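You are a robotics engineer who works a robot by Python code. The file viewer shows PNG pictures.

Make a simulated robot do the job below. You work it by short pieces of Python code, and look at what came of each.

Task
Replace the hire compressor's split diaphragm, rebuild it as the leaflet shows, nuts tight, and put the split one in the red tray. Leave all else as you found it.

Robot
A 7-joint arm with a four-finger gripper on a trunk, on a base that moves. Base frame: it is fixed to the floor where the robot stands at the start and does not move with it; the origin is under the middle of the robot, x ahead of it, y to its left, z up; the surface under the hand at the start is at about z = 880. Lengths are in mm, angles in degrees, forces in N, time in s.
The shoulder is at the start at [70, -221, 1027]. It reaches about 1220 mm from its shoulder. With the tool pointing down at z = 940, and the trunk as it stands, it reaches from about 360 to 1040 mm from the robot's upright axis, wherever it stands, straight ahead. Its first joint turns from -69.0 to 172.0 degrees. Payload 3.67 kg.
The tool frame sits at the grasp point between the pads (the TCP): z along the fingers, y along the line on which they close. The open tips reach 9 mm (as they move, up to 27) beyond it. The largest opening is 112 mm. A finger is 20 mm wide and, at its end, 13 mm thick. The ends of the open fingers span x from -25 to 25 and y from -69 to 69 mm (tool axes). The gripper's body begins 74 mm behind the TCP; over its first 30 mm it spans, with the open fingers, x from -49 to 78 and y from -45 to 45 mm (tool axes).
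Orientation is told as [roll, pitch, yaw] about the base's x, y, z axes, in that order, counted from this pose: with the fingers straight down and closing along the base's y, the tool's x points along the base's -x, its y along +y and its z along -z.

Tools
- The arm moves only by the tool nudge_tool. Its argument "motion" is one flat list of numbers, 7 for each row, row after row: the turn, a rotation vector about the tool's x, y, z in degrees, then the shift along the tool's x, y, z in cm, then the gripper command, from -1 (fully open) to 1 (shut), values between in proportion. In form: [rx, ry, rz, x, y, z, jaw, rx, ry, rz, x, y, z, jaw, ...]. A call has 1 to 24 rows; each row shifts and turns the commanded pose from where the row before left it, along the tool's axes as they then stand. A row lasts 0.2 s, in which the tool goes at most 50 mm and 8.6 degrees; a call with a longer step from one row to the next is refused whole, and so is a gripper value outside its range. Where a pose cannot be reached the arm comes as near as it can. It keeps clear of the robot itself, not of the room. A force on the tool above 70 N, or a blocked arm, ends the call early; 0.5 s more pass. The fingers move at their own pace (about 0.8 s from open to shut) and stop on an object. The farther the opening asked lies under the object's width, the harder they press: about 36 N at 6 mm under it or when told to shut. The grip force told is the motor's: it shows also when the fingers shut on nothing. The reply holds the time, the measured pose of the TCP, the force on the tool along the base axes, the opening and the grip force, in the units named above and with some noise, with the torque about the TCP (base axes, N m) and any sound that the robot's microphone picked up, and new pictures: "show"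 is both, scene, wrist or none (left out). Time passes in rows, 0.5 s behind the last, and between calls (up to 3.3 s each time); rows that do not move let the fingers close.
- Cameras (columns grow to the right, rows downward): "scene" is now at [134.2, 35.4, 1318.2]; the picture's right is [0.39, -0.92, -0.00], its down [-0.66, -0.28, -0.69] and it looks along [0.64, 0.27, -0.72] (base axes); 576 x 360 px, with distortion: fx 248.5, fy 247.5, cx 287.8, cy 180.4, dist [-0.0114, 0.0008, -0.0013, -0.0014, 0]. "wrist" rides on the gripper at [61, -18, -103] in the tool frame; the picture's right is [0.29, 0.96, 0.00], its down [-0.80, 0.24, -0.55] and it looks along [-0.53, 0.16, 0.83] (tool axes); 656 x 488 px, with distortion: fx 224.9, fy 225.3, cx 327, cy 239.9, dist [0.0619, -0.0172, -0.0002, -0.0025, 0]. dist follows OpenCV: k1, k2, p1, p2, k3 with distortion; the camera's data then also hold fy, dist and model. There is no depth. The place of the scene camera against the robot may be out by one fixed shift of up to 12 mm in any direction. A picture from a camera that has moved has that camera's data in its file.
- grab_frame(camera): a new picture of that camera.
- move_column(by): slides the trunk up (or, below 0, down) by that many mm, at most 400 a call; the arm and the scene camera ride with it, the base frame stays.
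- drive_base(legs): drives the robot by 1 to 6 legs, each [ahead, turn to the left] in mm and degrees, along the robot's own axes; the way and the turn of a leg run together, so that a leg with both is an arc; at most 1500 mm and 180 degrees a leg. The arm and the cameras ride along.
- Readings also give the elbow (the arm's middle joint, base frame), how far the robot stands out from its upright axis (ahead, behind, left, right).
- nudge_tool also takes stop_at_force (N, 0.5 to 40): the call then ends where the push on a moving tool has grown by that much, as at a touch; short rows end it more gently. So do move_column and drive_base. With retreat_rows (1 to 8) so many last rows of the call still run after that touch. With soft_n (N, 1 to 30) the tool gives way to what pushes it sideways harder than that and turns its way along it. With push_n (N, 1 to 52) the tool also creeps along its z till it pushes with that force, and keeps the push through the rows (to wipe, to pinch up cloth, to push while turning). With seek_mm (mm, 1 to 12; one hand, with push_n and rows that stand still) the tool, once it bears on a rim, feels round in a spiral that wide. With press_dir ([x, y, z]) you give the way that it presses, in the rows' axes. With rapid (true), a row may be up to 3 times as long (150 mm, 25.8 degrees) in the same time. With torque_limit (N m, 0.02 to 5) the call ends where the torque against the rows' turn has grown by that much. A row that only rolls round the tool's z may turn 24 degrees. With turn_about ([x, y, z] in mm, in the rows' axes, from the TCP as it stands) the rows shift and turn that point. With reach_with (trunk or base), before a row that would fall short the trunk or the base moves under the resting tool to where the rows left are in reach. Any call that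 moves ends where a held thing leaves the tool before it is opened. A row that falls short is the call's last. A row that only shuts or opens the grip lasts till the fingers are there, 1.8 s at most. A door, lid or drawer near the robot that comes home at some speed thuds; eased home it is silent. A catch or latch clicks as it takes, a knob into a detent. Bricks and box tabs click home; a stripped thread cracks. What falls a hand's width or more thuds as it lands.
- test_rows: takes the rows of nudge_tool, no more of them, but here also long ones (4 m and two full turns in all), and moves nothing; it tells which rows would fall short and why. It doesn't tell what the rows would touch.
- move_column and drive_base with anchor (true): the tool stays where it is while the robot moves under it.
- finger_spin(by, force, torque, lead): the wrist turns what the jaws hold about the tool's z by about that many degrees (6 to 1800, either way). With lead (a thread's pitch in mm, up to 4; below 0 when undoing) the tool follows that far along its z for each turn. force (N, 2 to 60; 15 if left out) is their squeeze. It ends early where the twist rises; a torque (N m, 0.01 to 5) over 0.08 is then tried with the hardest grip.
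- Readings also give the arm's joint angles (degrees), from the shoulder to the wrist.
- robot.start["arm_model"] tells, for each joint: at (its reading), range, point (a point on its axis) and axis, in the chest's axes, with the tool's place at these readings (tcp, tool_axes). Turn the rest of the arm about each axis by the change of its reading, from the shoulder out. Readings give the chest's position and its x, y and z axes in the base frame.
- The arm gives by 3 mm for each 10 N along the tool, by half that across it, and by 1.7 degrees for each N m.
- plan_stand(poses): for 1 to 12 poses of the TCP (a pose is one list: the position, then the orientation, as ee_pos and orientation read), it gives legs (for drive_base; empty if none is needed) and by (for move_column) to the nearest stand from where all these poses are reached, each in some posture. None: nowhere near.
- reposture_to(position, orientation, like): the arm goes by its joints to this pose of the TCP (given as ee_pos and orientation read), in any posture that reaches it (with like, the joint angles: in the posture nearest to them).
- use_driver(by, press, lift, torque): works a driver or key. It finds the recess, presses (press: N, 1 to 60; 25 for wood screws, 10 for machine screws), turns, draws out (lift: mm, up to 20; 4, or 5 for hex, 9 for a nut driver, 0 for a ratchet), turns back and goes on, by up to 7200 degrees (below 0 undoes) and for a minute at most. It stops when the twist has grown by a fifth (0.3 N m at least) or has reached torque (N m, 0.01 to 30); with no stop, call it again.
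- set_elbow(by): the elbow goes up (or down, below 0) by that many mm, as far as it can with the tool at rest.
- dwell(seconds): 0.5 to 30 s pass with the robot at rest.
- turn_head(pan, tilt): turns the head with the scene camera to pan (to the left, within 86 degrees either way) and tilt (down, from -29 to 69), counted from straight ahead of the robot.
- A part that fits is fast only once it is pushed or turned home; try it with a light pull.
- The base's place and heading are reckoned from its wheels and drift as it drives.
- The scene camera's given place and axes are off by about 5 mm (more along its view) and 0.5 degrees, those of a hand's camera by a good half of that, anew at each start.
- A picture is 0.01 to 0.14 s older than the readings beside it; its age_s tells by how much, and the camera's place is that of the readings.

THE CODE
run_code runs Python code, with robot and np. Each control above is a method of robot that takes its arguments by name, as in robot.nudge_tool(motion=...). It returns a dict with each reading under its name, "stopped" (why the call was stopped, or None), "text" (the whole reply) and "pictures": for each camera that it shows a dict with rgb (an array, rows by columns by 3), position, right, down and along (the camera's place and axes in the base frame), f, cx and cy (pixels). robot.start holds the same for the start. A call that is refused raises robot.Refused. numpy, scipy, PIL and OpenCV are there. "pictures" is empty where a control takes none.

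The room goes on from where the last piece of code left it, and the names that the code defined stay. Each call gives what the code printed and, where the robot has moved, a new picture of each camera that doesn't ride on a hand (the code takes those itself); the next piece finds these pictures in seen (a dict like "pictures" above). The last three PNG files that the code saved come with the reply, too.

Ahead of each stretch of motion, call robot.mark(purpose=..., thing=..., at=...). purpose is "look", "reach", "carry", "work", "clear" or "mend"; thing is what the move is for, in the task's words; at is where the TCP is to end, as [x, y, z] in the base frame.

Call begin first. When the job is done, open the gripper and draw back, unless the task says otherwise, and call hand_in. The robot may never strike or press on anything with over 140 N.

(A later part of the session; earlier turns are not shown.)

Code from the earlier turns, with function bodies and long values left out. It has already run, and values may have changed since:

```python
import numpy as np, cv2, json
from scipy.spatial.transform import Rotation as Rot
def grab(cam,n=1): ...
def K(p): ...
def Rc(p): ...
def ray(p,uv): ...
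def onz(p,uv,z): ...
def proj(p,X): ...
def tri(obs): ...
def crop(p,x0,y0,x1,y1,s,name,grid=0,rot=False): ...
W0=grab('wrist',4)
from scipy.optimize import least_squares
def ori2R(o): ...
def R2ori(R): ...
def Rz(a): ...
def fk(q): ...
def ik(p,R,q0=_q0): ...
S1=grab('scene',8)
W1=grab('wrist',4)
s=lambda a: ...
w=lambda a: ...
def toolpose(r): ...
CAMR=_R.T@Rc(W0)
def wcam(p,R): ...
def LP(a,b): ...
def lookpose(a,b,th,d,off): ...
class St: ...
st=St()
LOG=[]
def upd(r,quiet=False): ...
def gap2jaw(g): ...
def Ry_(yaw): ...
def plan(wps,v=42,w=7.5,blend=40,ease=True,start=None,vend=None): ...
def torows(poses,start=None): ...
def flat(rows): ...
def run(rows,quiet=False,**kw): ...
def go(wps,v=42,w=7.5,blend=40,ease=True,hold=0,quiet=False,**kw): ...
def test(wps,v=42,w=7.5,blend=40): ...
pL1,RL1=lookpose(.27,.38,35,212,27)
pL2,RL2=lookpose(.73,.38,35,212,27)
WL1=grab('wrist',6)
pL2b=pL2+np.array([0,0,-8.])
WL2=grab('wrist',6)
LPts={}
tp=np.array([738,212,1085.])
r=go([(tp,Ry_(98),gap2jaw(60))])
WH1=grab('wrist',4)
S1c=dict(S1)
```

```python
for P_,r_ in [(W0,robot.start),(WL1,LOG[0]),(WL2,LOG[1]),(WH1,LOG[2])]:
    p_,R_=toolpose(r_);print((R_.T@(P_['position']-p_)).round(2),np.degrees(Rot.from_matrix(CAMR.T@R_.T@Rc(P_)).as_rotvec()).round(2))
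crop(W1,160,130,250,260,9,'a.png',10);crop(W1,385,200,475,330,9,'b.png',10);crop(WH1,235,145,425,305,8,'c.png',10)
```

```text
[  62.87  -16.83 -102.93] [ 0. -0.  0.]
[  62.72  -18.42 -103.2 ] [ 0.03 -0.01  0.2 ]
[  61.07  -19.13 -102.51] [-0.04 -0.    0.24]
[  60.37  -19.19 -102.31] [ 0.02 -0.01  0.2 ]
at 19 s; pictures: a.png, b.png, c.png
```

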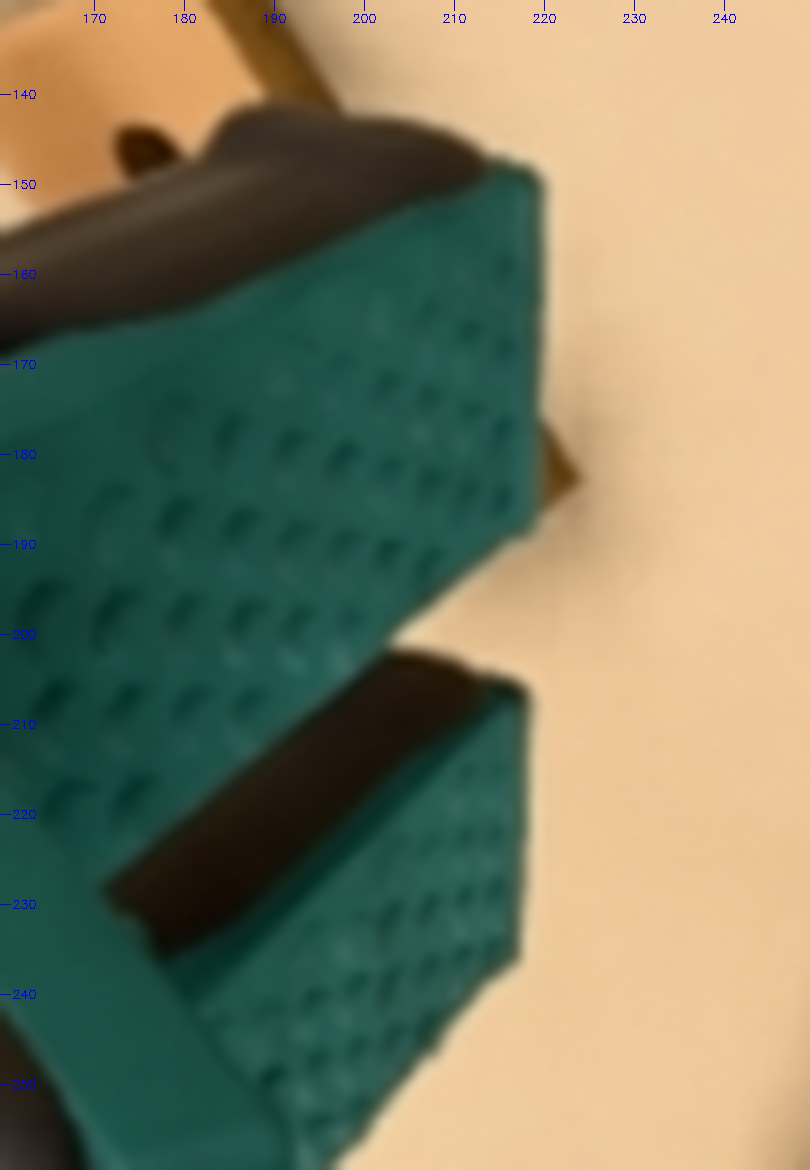

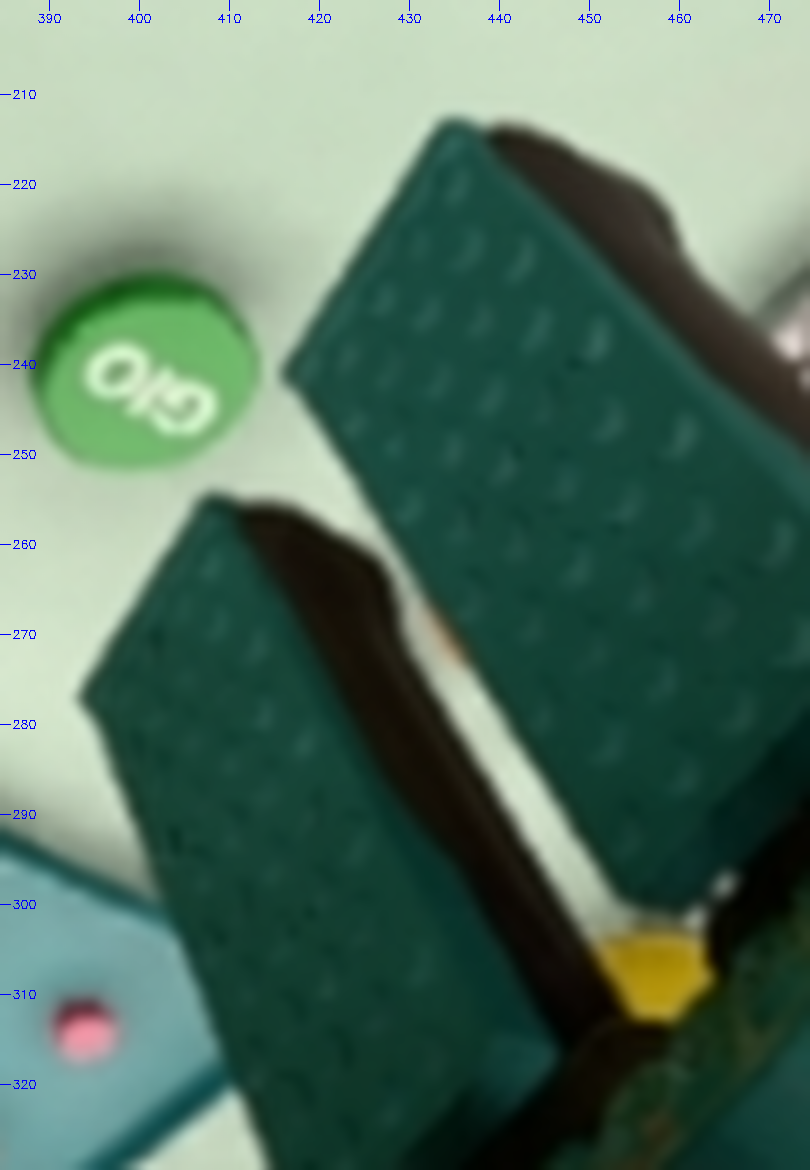

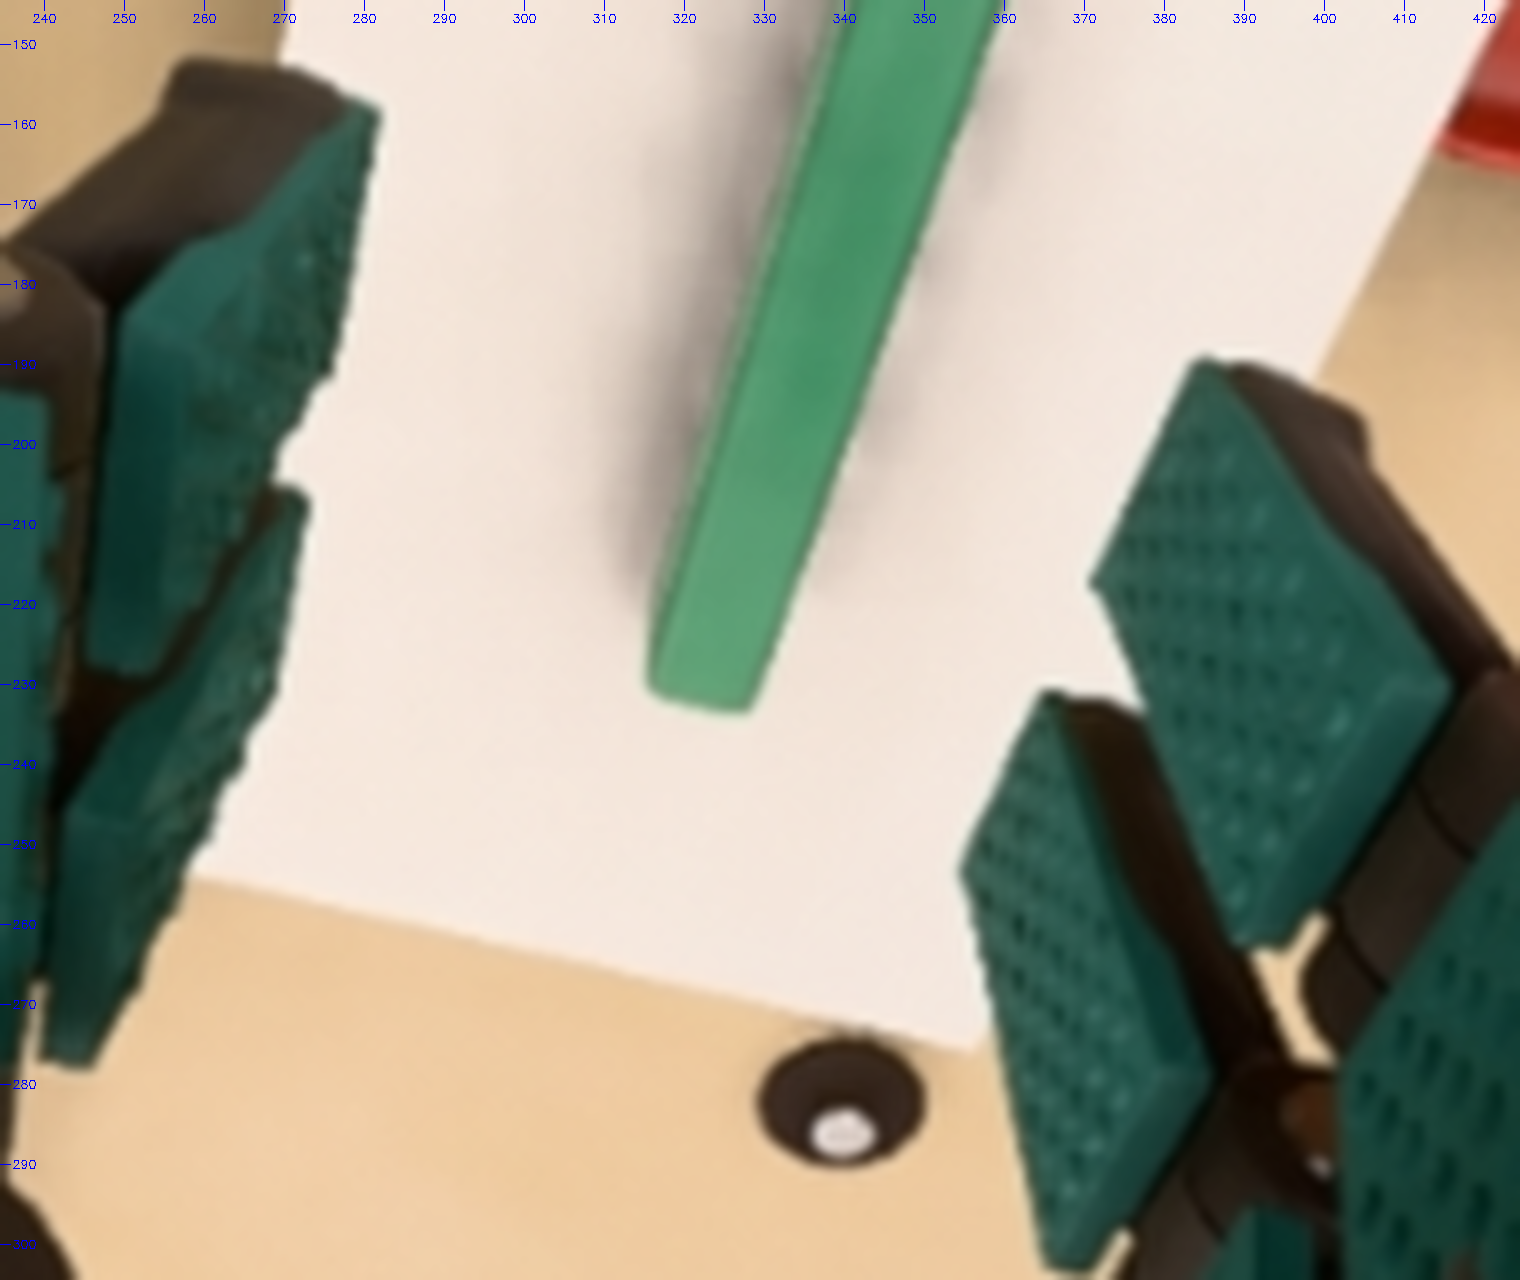

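```python
for i in range(3):
    r=robot.grab_frame(camera='wrist');print(r['pictures']['wrist']['position'],r['pictures']['wrist']['along'],r['taken'])
r=robot.nudge_tool(motion=[0,0,0,0,0,0,st.jaw],show='wrist');upd(r);P_=r['pictures']['wrist'];print(P_['position'],(st.R.T@(P_['position']-st.p)).round(2))
FO={112.2:[((25,-1),(219.9,148.8)),((5,-1),(219.0,188.0)),((-5,-1),(218.5,205.8)),((-25,-1),(217.3,236.2)),((25,1),(434.2,212.3)),((5,1),(415.6,241.0)),((-5,1),(407.5,254.0)),((-25,1),(393.2,277.0))],
    59.6:[((25,-1),(282.3,158.0)),((5,-1),(276.0,191.0)),((-5,-1),(273.3,206.3)),((-25,-1),(268.8,232)),((25,1),(384.0,188.7)),((5,1),(370.5,217.2)),((-5,1),(364.6,230.5)),((-25,1),(354.3,253.3))]}
def tcam(t,rv=(0,0,0)):
    M=CAMR@Rot.from_rotvec(np.radians(rv)).as_matrix();d={k:W0[k] for k in('f','fy','cx','cy','dist')};d.update(position=np.array(t,float),right=M[:,0],down=M[:,1],along=M[:,2]);return d
def res(x):
    c=tcam(x[:3],x[3:6]);out=[]
    for k,(g,L) in enumerate(FO.items()):
        for (xx,sg),uv in L:
            xx=np.sign(xx)*(x[6] if abs(xx)>10 else x[7])
            out+=list((proj(c,[xx,sg*(g/2+x[8]),x[9+k]])[0]-uv)/.5)
    out+=list((x[:3]-[61,-18,-103])/2.5)+list(x[3:6]/.3)+[(x[6]-25)/.5,(x[7]-5)/.5,x[8]/1,(x[9]-9)/1]
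    return out
sol=least_squares(res,[61,-18,-103,0,0,0,25,5,0,9,24]);print(sol.x.round(2),np.round(sol.fun,1))
```

```text
[ 763.4  156.  1187.2] [-0.2236  0.5072 -0.8324] 
[ 763.4  156.  1187.2] [-0.2236  0.5072 -0.8324] 
[ 763.4  156.  1187.2] [-0.2236  0.5072 -0.8324] 
t 19.9 pos [737.0, 213.6, 1085.0] ori [-0.3, -0.1, 97.5] F [-0.3, 0.4, -0.6] T [-0.02, 0.02, -0.01] gap 59.6 gf 0.1 stop None
    ['mean force: [0.27, 0.27, -0.09]', "joints allow a turn about the tool's z of: [210.0, -140.0]"]
[ 763.4  156.  1187.3] [  60.37  -19.19 -102.31]
[ 6.2480e+01 -1.6260e+01 -1.0356e+02 -2.0000e-02  3.0000e-02  2.6000e-01
  2.5060e+01  5.1600e+00  6.9000e-01  9.0900e+00  2.5200e+01] [ 0.2 -0.2 -0.1  0.5 -0.2  0.2 -0.1 -0.9 -0.3  0.1  0.4  0.1 -0.   0.4
  0.2 -0.3 -0.3 -0.6  0.5  0.1  0.4 -0.1 -0.2  0.7 -0.3  0.   0.3  0.2
 -0.  -0.1 -0.4 -0.1  0.6  0.7 -0.2 -0.1  0.1  0.9  0.1  0.3  0.7  0.1]
at 20 s; pictures: scene
```

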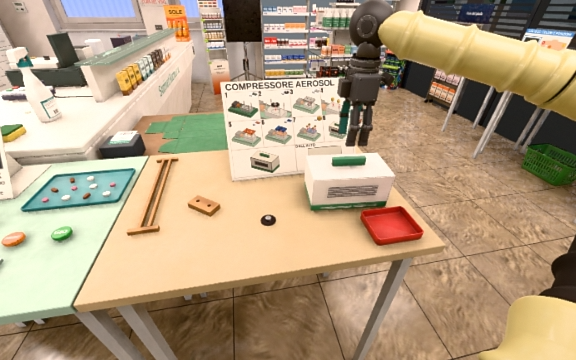

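```python
start_read=(np.array([523.3,711.3,1093.9]),ori2R([0,0,27.6]))
reads=[start_read]+[toolpose(l) for l in LOG[:3]]
targs=[(pL1,RL1),(pL2b,RL2),(tp,Ry_(98))]
CAMRg=toolpose(LOG[2])[1].T@Rc(WH1)
def campose(P_,t=np.array([61,-18,-103.]),CR=None):
    R=Rc(P_)@(CAMRg if CR is None else CR).T;return P_['position']-R@t,R
cams=[campose(P_) for P_ in(W1,WL1,WL2,WH1)]
def rel(a,b): return a[1].T@(b[0]-a[0]),a[1].T@b[1]
def comp(a,d): return a[0]+a[1]@d[0],a[1]@d[1]
def dif(a,b): return (a[0]-b[0]).round(2),np.degrees(Rot.from_matrix(a[1]@b[1].T).as_rotvec()).round(2)
print('read-cam',[dif(a,b) for a,b in zip(reads,cams)],dif(toolpose(robot.start),campose(W0)))
for nm,seq in(('read',reads),('cam',cams)):
    cum=seq[0]
    for i in range(3):
        d=rel(reads[i],targs[i]);cum=comp(cum,d)
        print(nm,i,'persist',dif(seq[i+1],cum),'restart',dif(seq[i+1],comp(seq[i],d)))
def fkr(l):
    p,R,_=fk(np.array(l['joint angles']));C=np.array(l['chest axes']).T;return np.array(l['chest position'])+C@p,C@R
for l,c_ in zip(LOG[:3],cams[1:]): print('fk-read',dif(fkr(l),toolpose(l)),'fk-cam',dif(fkr(l),c_))
```

```text
read-cam [(array([ 0.22, -0.02,  0.92]), array([-0.02, -0.04,  0.03])), (array([1.58, 0.17, 0.87]), array([ 0.  , -0.02, -0.01])), (array([-0.19,  1.02,  0.52]), array([-0.05,  0.05,  0.01])), (array([-1.1 , -0.78,  0.69]), array([ 0.,  0., -0.]))] (array([ 1.84, -1.19,  0.05]), array([ 0.09,  0.04, -0.17]))
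read 0 persist (array([-1.34, -1.75, -1.47]), array([0.13, 0.36, 0.12])) restart (array([-1.34, -1.75, -1.47]), array([0.13, 0.36, 0.12]))
read 1 persist (array([ 0.08, -1.45, -1.13]), array([0.17, 0.23, 0.25])) restart (array([1.1 , 0.21, 0.93]), array([ 0.04, -0.13,  0.12]))
read 2 persist (array([-0.86, -0.07, -1.07]), array([ 0.31, -0.05, -0.25])) restart (array([-1. ,  1.6, -0.1]), array([ 0.14, -0.28, -0.5 ]))
cam 0 persist (array([-2.62, -1.76, -1.17]), array([0.11, 0.34, 0.16])) restart (array([-2.62, -1.76, -1.17]), array([0.11, 0.34, 0.16]))
cam 1 persist (array([ 0.67, -2.31, -0.41]), array([0.21, 0.15, 0.27])) restart (array([ 2.85, -0.65,  1.29]), array([ 0.1 , -0.19,  0.11]))
cam 2 persist (array([ 0.74,  0.8 , -0.55]), array([ 0.3 , -0.09, -0.22])) restart (array([-0.14,  3.32, -0.1 ]), array([ 0.09, -0.24, -0.49]))
fk-read (array([-1.23,  0.98,  0.64]), array([-0.04, -0.06,  0.07])) fk-cam (array([0.35, 1.15, 1.51]), array([-0.04, -0.07,  0.06]))
fk-read (array([-0.85,  0.19,  0.69]), array([ 0.02, -0.14,  0.  ])) fk-cam (array([-1.04,  1.21,  1.21]), array([-0.04, -0.09,  0.01]))
fk-read (array([0.74, 0.56, 0.3 ]), array([0.  , 0.  , 0.03])) fk-cam (array([-0.36, -0.22,  0.98]), array([0.  , 0.  , 0.03]))
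at 20 s; pictures: none, as the robot has not moved
```

```python
CAMt=np.array([62.5,-16.3,-103.6]);CAMR=CAMR@Rot.from_rotvec(np.radians([0,0.02,.23])).as_matrix()
def tipz(g): return 27-55+np.sqrt(55**2-(g/2-15.5)**2)
PICS={}
def shot(name,n=4):
    g=grab('wrist',n);c=wcam(st.p,st.R);c['rgb']=g['rgb'];c['given']=(g['position'],Rc(g));c['tool']=(st.p.copy(),st.R.copy());c['gap']=st.last['finger_gap'];PICS[name]=c;return c
H1=shot('H1')
P=np.array([onz(H1,uv,1007) for uv in [(345,128),(362.7,133),(328.3,234),(314.8,231)]]);hc=P.mean(0);print(hc)
r=go([((hc[0],hc[1],1045),Ry_(98.3),gap2jaw(36))])
H2=shot('H2');crop(H2,220,60,440,320,5,'a.png',10)
```

```text
[ 726.59601469  213.97421688 1007.        ]
t 21.0 pos [726.1, 214.6, 1043.7] ori [0.2, 0.3, 98.4] F [0.4, 0.1, -0.2] T [-0.02, 0.0, -0.04] gap 35.9 gf 0.1 stop None
    ["joints allow a turn about the tool's z of: [210.0, -140.0]"]
at 21 s; pictures: scene, a.png
```

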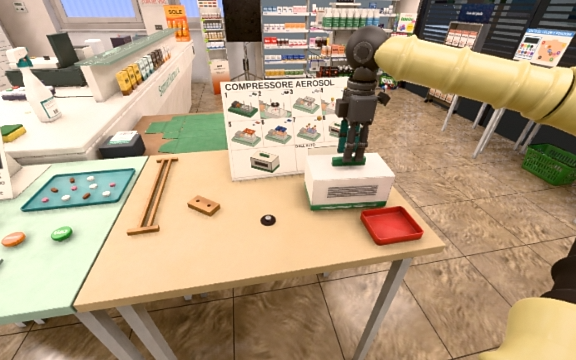

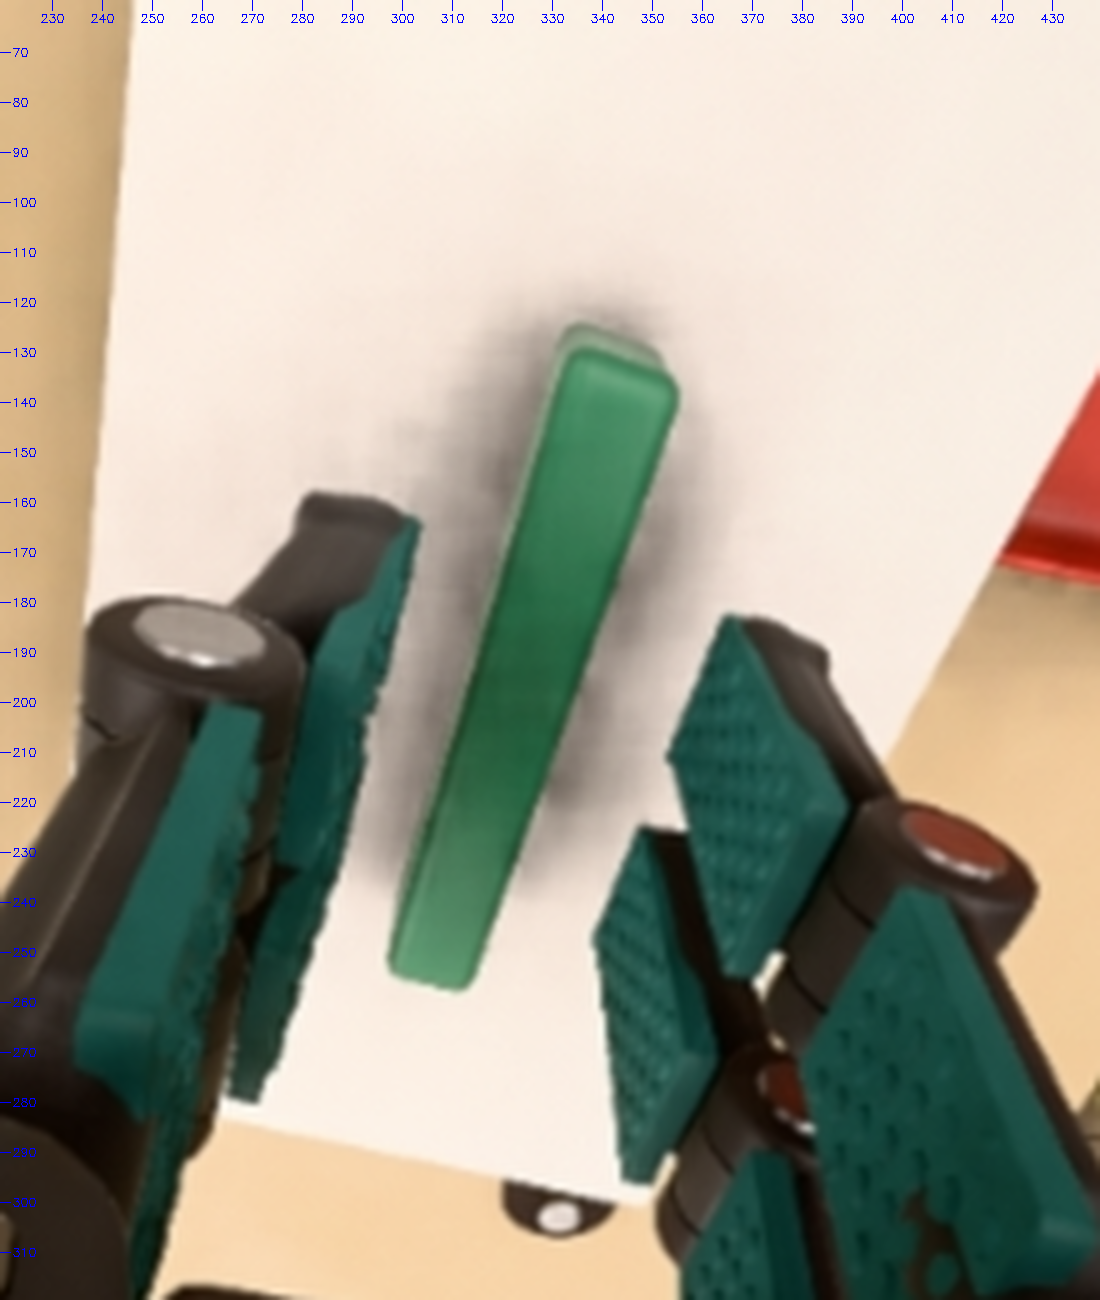

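```python
for n,a,b in [('h1',(345,128),(333.3,128.3)),('h2',(362.7,133),(356.3,135.7)),('h3',(328.3,234),(313.3,258.3)),('h4',(314.8,231),(296.5,254.3)),('cFL',(356,276.3),(348.5,301)),('knob',(339.8,286.2),(331.4,303))]:
    print(n,tri([(H1,np.array(a)),(H2,np.array(b))]))
P=np.array([onz(H2,uv,1005) for uv in [(333.3,128.3),(356.3,135.7),(313.3,258.3),(296.5,254.3)]]);print(P.round(1),P.mean(0),np.degrees(np.arctan2(*(P[2]+P[3]-P[0]-P[1])[[1,0]])))
print('given',(st.R.T@(H2['given'][0]-st.p)).round(2))
# scene camera correction from points measured by the hand camera
CAL=[(LPts['TL'],s((662,247))),(LPts['g67'],(295.3,144.7)),(LPts['g56'],(215+441/9-.5,70+699/9-.5)),(LPts['g78'],(215+985/9-.5,70+650/9-.5)),(P[3],(332.8,156.8)),(P[0],(364.5,155.8)),(onz(H1,(467.3,55.3),983),(395,175.3)),(onz(H1,(356,276.3),983),(313.4,180))]
for a,b in [((888,158),(222,911))]: CAL.append((onz(W1,w(a),880),s(b)))
def scam(x,base=S1):
    d=dict(base);M=Rc(base)@Rot.from_rotvec(np.radians(x[3:6])).as_matrix();d.update(position=base['position']+x[:3],right=M[:,0],down=M[:,1],along=M[:,2]);return d
sol=least_squares(lambda x:np.r_[np.concatenate([(proj(scam(x),X)[0]-uv)/.7 for X,uv in CAL]),x[:3]/10,x[3:]/.5],np.zeros(6));SX=sol.x;print(SX.round(2),sol.fun.round(1))
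SC=scam(SX)
U=np.array([np.cos(np.radians(14.8)),np.sin(np.radians(14.8)),0]);V=np.array([-U[1],U[0],0])
for n,uv,z in [('tabFL',(222,911),880),('tabFR',(1331,736),880),('tabBL',(449,467),880),('rackN1',(383,692),888),('rackN2',(478,679),888),('rackF1',(472,481),888),('rackF2',(535,475),888),('blkh1',(594,603),896),('blkh2',(628,616),896),('blkNear',(633,638),896),('dia',(806,662),882),('trayC',(1178,684),882),('leafBL',(697,544),880),('compBL',(914,552),895)]:
    X=onz(SC,s(uv),z);print(n,X.round(),round(X@U),round(X@V))
```

```text
h1 (array([ 740.17156148,  170.15857176, 1010.17028731]), [array([ 0. , -0.1]), array([-0. ,  0.2])])
h2 (array([ 726.30557476,  168.25686872, 1005.95417202]), [array([0. , 0.1]), array([-0. , -0.1])])
h3 (array([ 717.31035353,  249.66886235, 1020.64436905]), [array([-0.2, -0.1]), array([0.3, 0.1])])
h4 (array([ 729.07121299,  252.69316876, 1018.94064271]), [array([-0.3, -0.2]), array([0.3, 0.2])])
cFL (array([655.12291252, 307.16833003, 990.42316378]), [array([-0.2, -0. ]), array([0.2, 0. ])])
knob (array([621.91399976, 410.50745315, 899.53988957]), [array([-0.3, -0.1]), array([0.3, 0.1])])
[[ 739.8  170.6 1005. ]
 [ 726.1  168.4 1005. ]
 [ 713.3  261.2 1005. ]
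 [ 726.9  263.1 1005. ]] [ 726.53460349  215.83732966 1005.        ] 97.85717533999642
given [  60.72  -19.06 -101.75]
[-3.5   0.56 -6.97  1.11  1.12  0.17] [-0.1 -0.4 -0.3 -1.   1.  -0.5  1.  -0.8 -3.3  1.   0.1  0.1  2.2  0.6
 -1.1  0.4  0.6  0.1 -0.3  0.1 -0.7  2.2  2.2  0.3]
tabFL [382. 758. 880.] 563 635
tabFR [546.   7. 880.] 530 -132
tabBL [936. 888. 880.] 1131 620
rackN1 [558. 754. 888.] 732 586
rackN2 [575. 685. 888.] 731 515
rackF1 [890. 836. 888.] 1074 581
rackF2 [907. 769. 888.] 1074 511
blkh1 [666. 618. 896.] 802 427
blkh2 [649. 582. 896.] 776 397
blkNear [621. 569. 896.] 746 392
dia [612. 421. 882.] 699 251
trayC [597. 111. 882.] 605 -45
leafBL [785. 551. 880.] 900 333
compBL [759. 326. 895.] 817 121
at 21 s; pictures: none, as the robot has not moved
```

```python
hc=np.array([726.7,214.8,1015.])
r=go([(hc,Ry_(98.1),gap2jaw(30))],v=20)
r=run([[0]*6+[1]],show='wrist');COVER_GRIP=(st.p.copy(),st.R.copy())
C0=shot('C0')
robot.mark(purpose='carry',thing='cover',at=[494,637,995])
r=go([(st.p+[0,0,12],None,1)],v=6,stop_at_force=15)
C1=shot('C1');crop(C1,0,0,656,400,2,'a.png',20)
```

```text
t 21.8 pos [726.1, 214.6, 1016.0] ori [0.2, -0.1, 98.6] F [0.6, 0.3, 2.9] T [-0.01, -0.04, -0.02] gap 29.5 gf 0.7 stop None
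    ["joints allow a turn about the tool's z of: [210.0, -140.0]"]
t 22.6 pos [726.4, 214.3, 1015.7] ori [-0.4, 0.0, 98.2] F [0.4, 0.1, 2.2] T [-0.4, -0.13, -0.04] gap 13.9 gf 35.8 stop None
    ['mean force: [0.14, -0.05, 1.57]', "joints allow a turn about the tool's z of: [210.0, -140.0]"]
t 24.4 pos [726.7, 214.4, 1027.5] ori [-0.3, -0.1, 98.2] F [0.6, -0.1, -2.3] T [0.01, -0.02, -0.05] gap 13.9 gf 35.8 stop None
    ["joints allow a turn about the tool's z of: [210.0, -140.0]"]
at 24 s; pictures: scene, a.png
```

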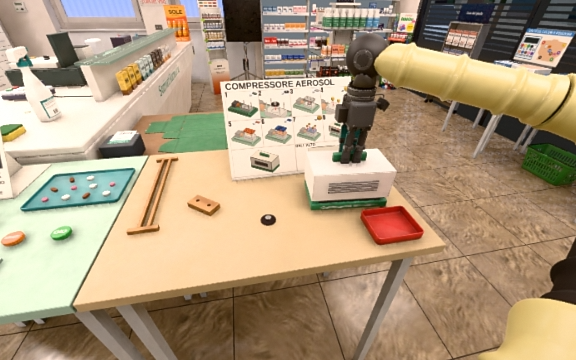

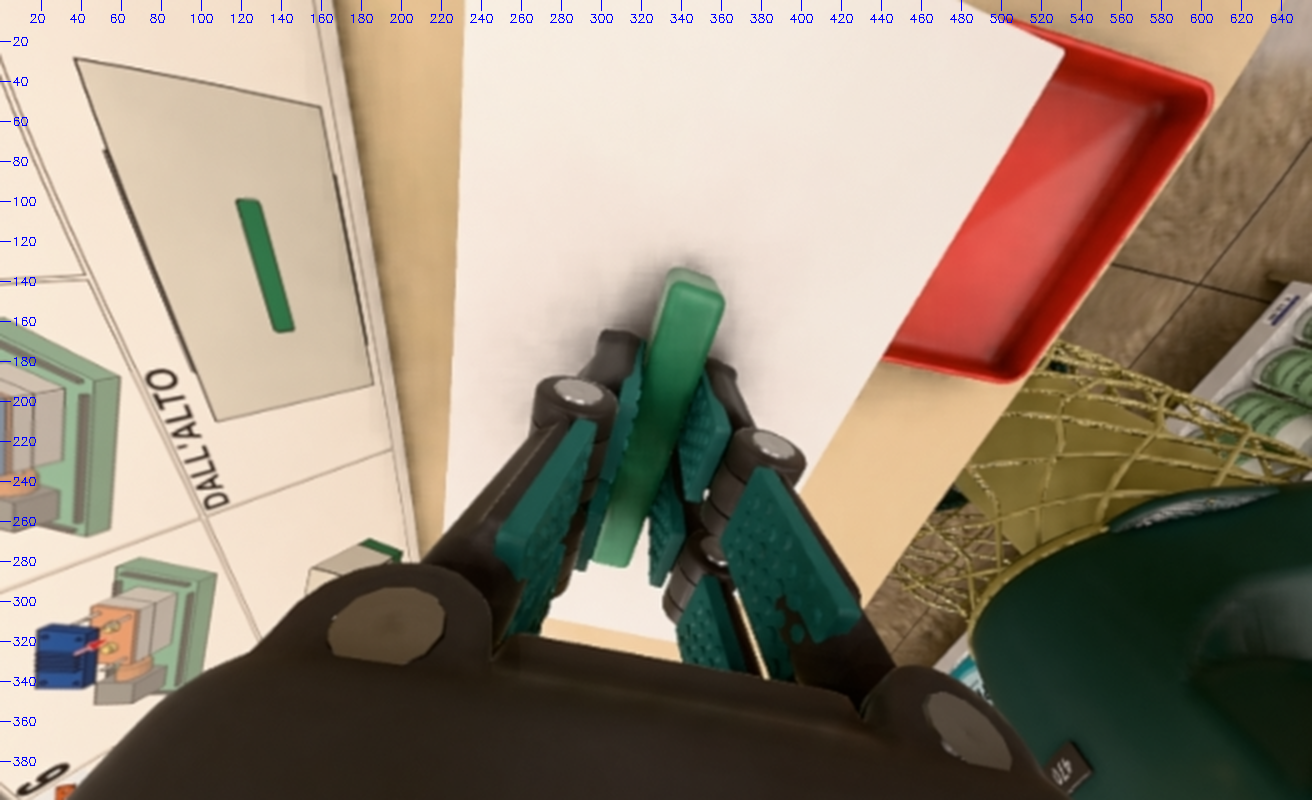

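```python
Rcov=Ry_(98.2);cp=640*U+490*V
wps=[((726.6,214.4,1135),Rcov),((cp[0],cp[1],1120),Rcov),((cp[0],cp[1],1010),Rcov)]
test(wps,blend=25)
r=go(wps,blend=25);print(r['joint angles'])
r=go([((cp[0],cp[1],985),Rcov)],v=3,ease=False,stop_at_force=4)
crop(grab('scene',4),0,60,480,330,3,'a.png',20)
```

```text
18 every row is in reach
t 28.6 pos [492.7, 637.5, 1012.0] ori [0.1, 0.0, 98.2] F [-0.7, 0.2, -1.8] T [-0.01, -0.01, 0.05] gap 13.9 gf 35.5 stop None
    ["joints allow a turn about the tool's z of: [200.0, -190.0]"]
[138.1, 21.8, 61.4, 114.6, -50.1, -69.0, 2.9]
t 31.1 pos [495.3, 638.5, 990.4] ori [0.1, 0.0, 98.2] F [-0.3, 0.8, -2.3] T [0.03, -0.04, 0.0] gap 13.9 gf 35.8 stop stopped in row 10: the force on the tool changed by as much as was asked; the commanded pose now lies on the row's line, as far along as the tool got
    ["joints allow a turn about the tool's z of: [210.0, -190.0]", "stopped in row 10: the force on the tool changed by as much as was asked; the commanded pose now lies on the row's line, as far along as the tool got"]
STOPPED stopped in row 10: the force on the tool changed by as much as was asked; the commanded pose now lies on the row's line, as far along as the tool got
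at 31 s; pictures: scene, a.png
```

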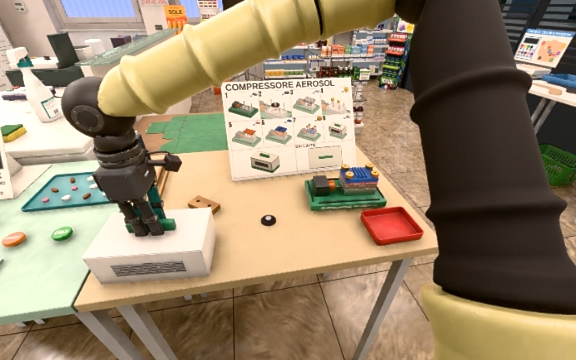

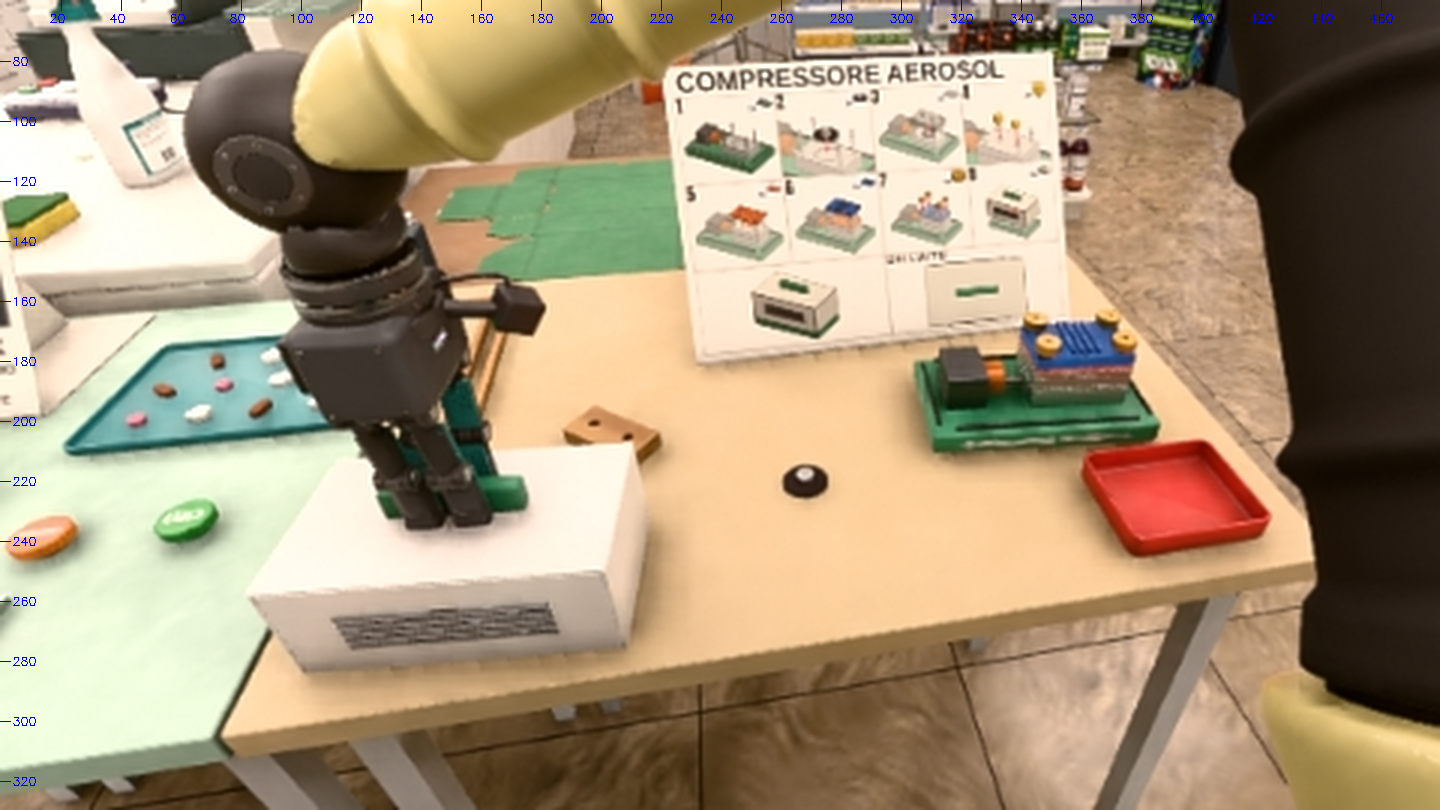

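```python
robot.mark(purpose='clear',thing='cover',at=[495,638,1040])
r=run([[0,0,0,0,0,.1,1],[0]*6+[1]],quiet=False)
COVER_DOWN=(st.p.copy(),st.R.copy());CD=shot('CD')
r=run([[0]*6+[gap2jaw(36)]])
robot.mark(purpose='reach',thing='nuts',at=[712,210,1000])
wps=[((495,638,1050),Rcov),((700,260,1040),Ry_(20),gap2jaw(60))]
r=go(wps,blend=25);print(r['joint angles'])
N1=shot('N1');crop(N1,0,0,656,400,2,'a.png',20)
```

```text
t 31.6 pos [493.7, 637.6, 989.7] ori [0.0, -0.1, 98.2] F [0.1, 0.3, -0.3] T [0.16, -0.05, 0.01] gap 13.9 gf 35.8 stop None
    ["joints allow a turn about the tool's z of: [210.0, -190.0]"]
t 32.2 pos [494.0, 637.3, 989.8] ori [0.0, -0.2, 98.2] F [0.6, -0.2, 3.1] T [-0.01, -0.04, 0.04] gap 35.6 gf 0.0 stop None
    ['mean force: [-0.21, 0.01, 1.49]', "joints allow a turn about the tool's z of: [210.0, -190.0]"]
t 35.5 pos [700.7, 260.5, 1039.2] ori [0.0, 0.4, 19.9] F [0.4, -0.3, 0.4] T [-0.03, 0.01, 0.03] gap 59.6 gf 0.1 stop None
    ["joints allow a turn about the tool's z of: [130.0, -220.0]"]
[156.2, 63.7, 39.3, 117.4, -62.6, -90.2, 49.1]
at 36 s; pictures: scene, a.png
```

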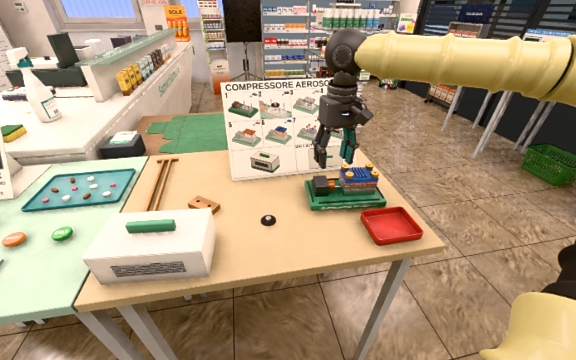

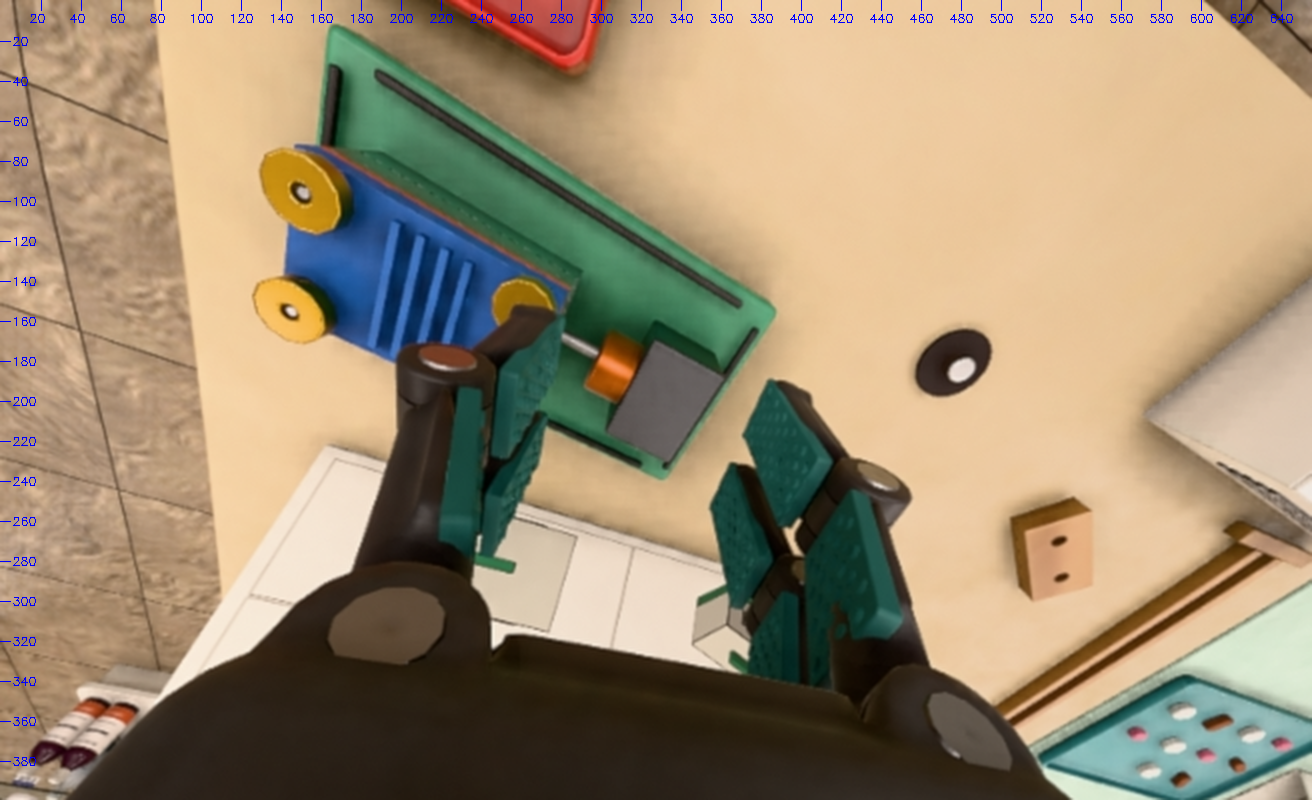

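```python
crop(N1,115,55,315,205,8,'a.png',10)
S2=grab('scene',8);crop(S2,295,150,400,215,14,'b.png',10)
SC2=scam(SX,S2)
for n,a,b in [('FR',(374.6,172.5),(151,95.5)),('BR',(368.8,165.2),(144.5,155.2)),('FL',(349,174),(261,153))]:
    print(n,tri([(SC2,np.array(a)),(N1,np.array(b))]))
print((st.R.T@(N1['given'][0]-st.p)).round(2))
```

```text
FR (array([719.2777077 , 139.29796147, 966.62964037]), [array([ 0.5, -0.1]), array([2.5, 1.5])])
BR (array([763.01028931, 143.39695131, 963.01286619]), [array([ 0.6, -0.1]), array([2.8, 1.4])])
FL (array([708.87963783, 209.91829367, 966.05668229]), [array([0.5, 0.1]), array([1.3, 1.5])])
[  60.62  -17.99 -103.18]
at 36 s; pictures: a.png, b.png
```

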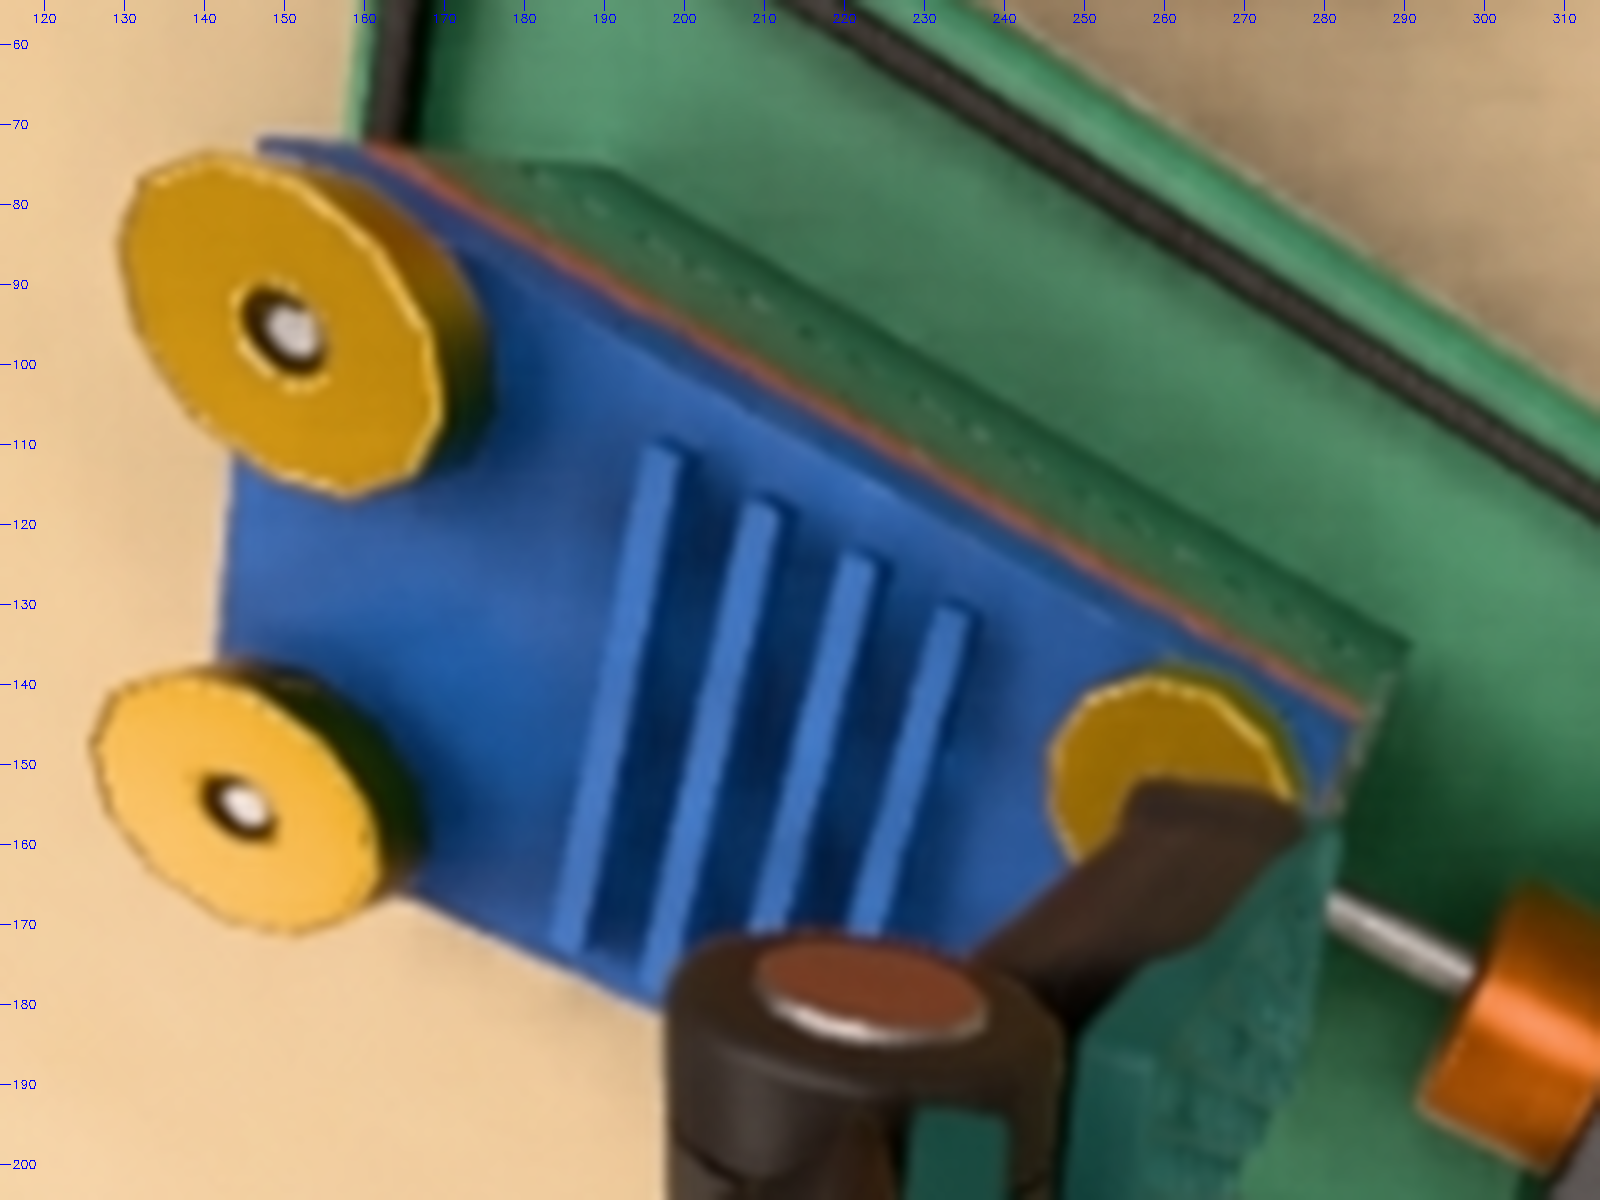

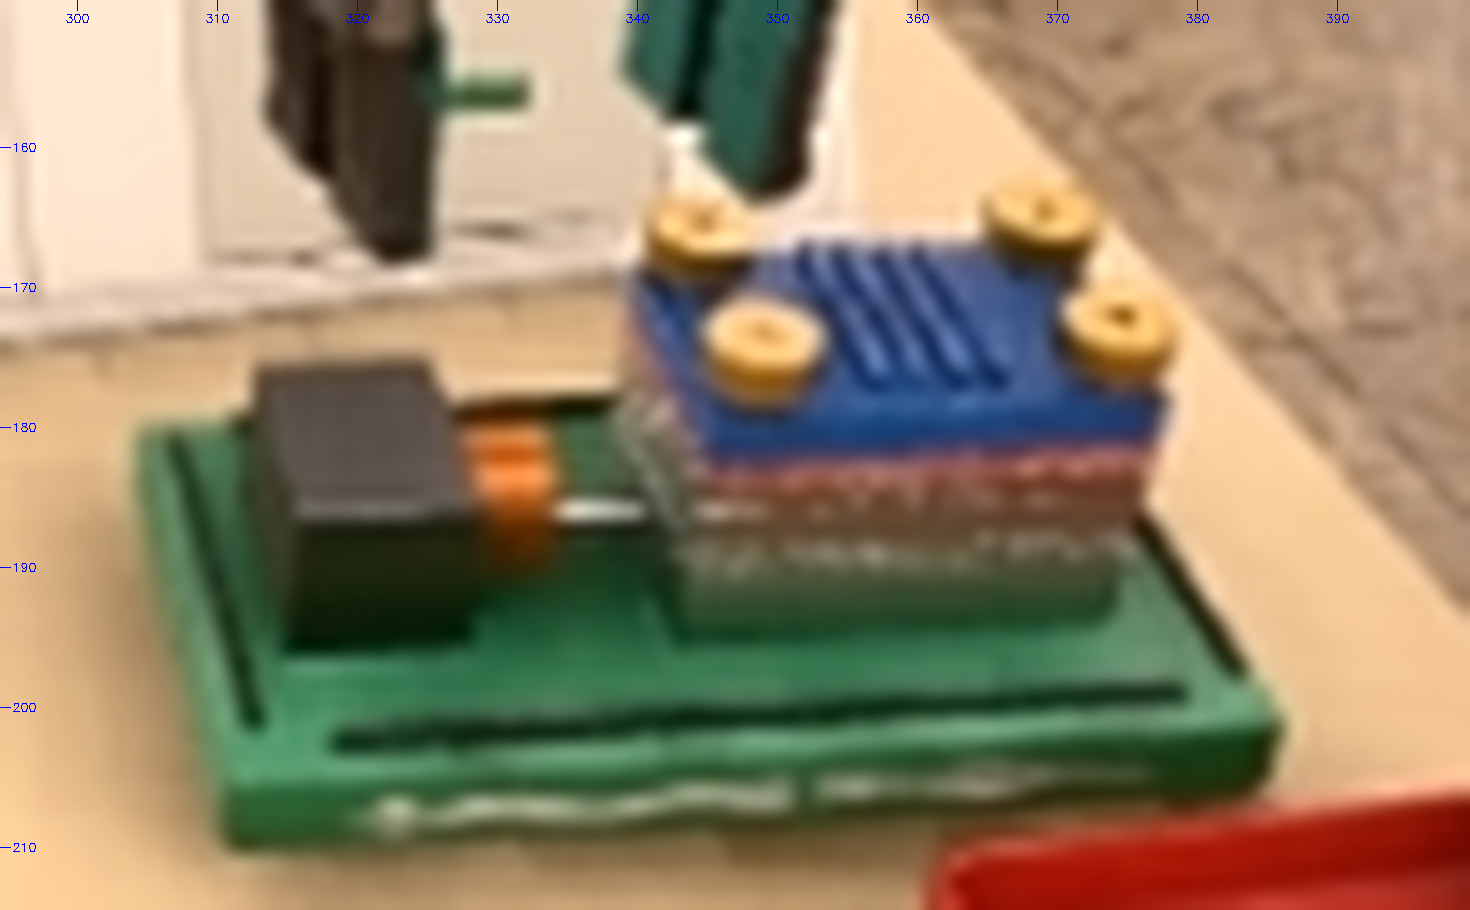

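```python
robot.mark(purpose='reach',thing='front right nut',at=[719,138,990])
r=go([((718,138,1018),Ry_(8.2),gap2jaw(36))]);print(r['joint angles'])
N2=shot('N2');crop(N2,250,90,530,300,6,'a.png',10)
print((st.R.T@(N2['given'][0]-st.p)).round(2))
```

```text
t 37.5 pos [717.0, 137.5, 1019.2] ori [0.1, -0.2, 8.4] F [-1.4, 0.2, 0.1] T [0.01, 0.01, -0.01] gap 36.2 gf 0.0 stop None
    ["joints allow a turn about the tool's z of: [120.0, -220.0]"]
[154.9, 82.0, 46.4, 117.5, -73.4, -104.9, 53.6]
[  59.77  -17.53 -103.54]
at 38 s; pictures: scene, a.png
```

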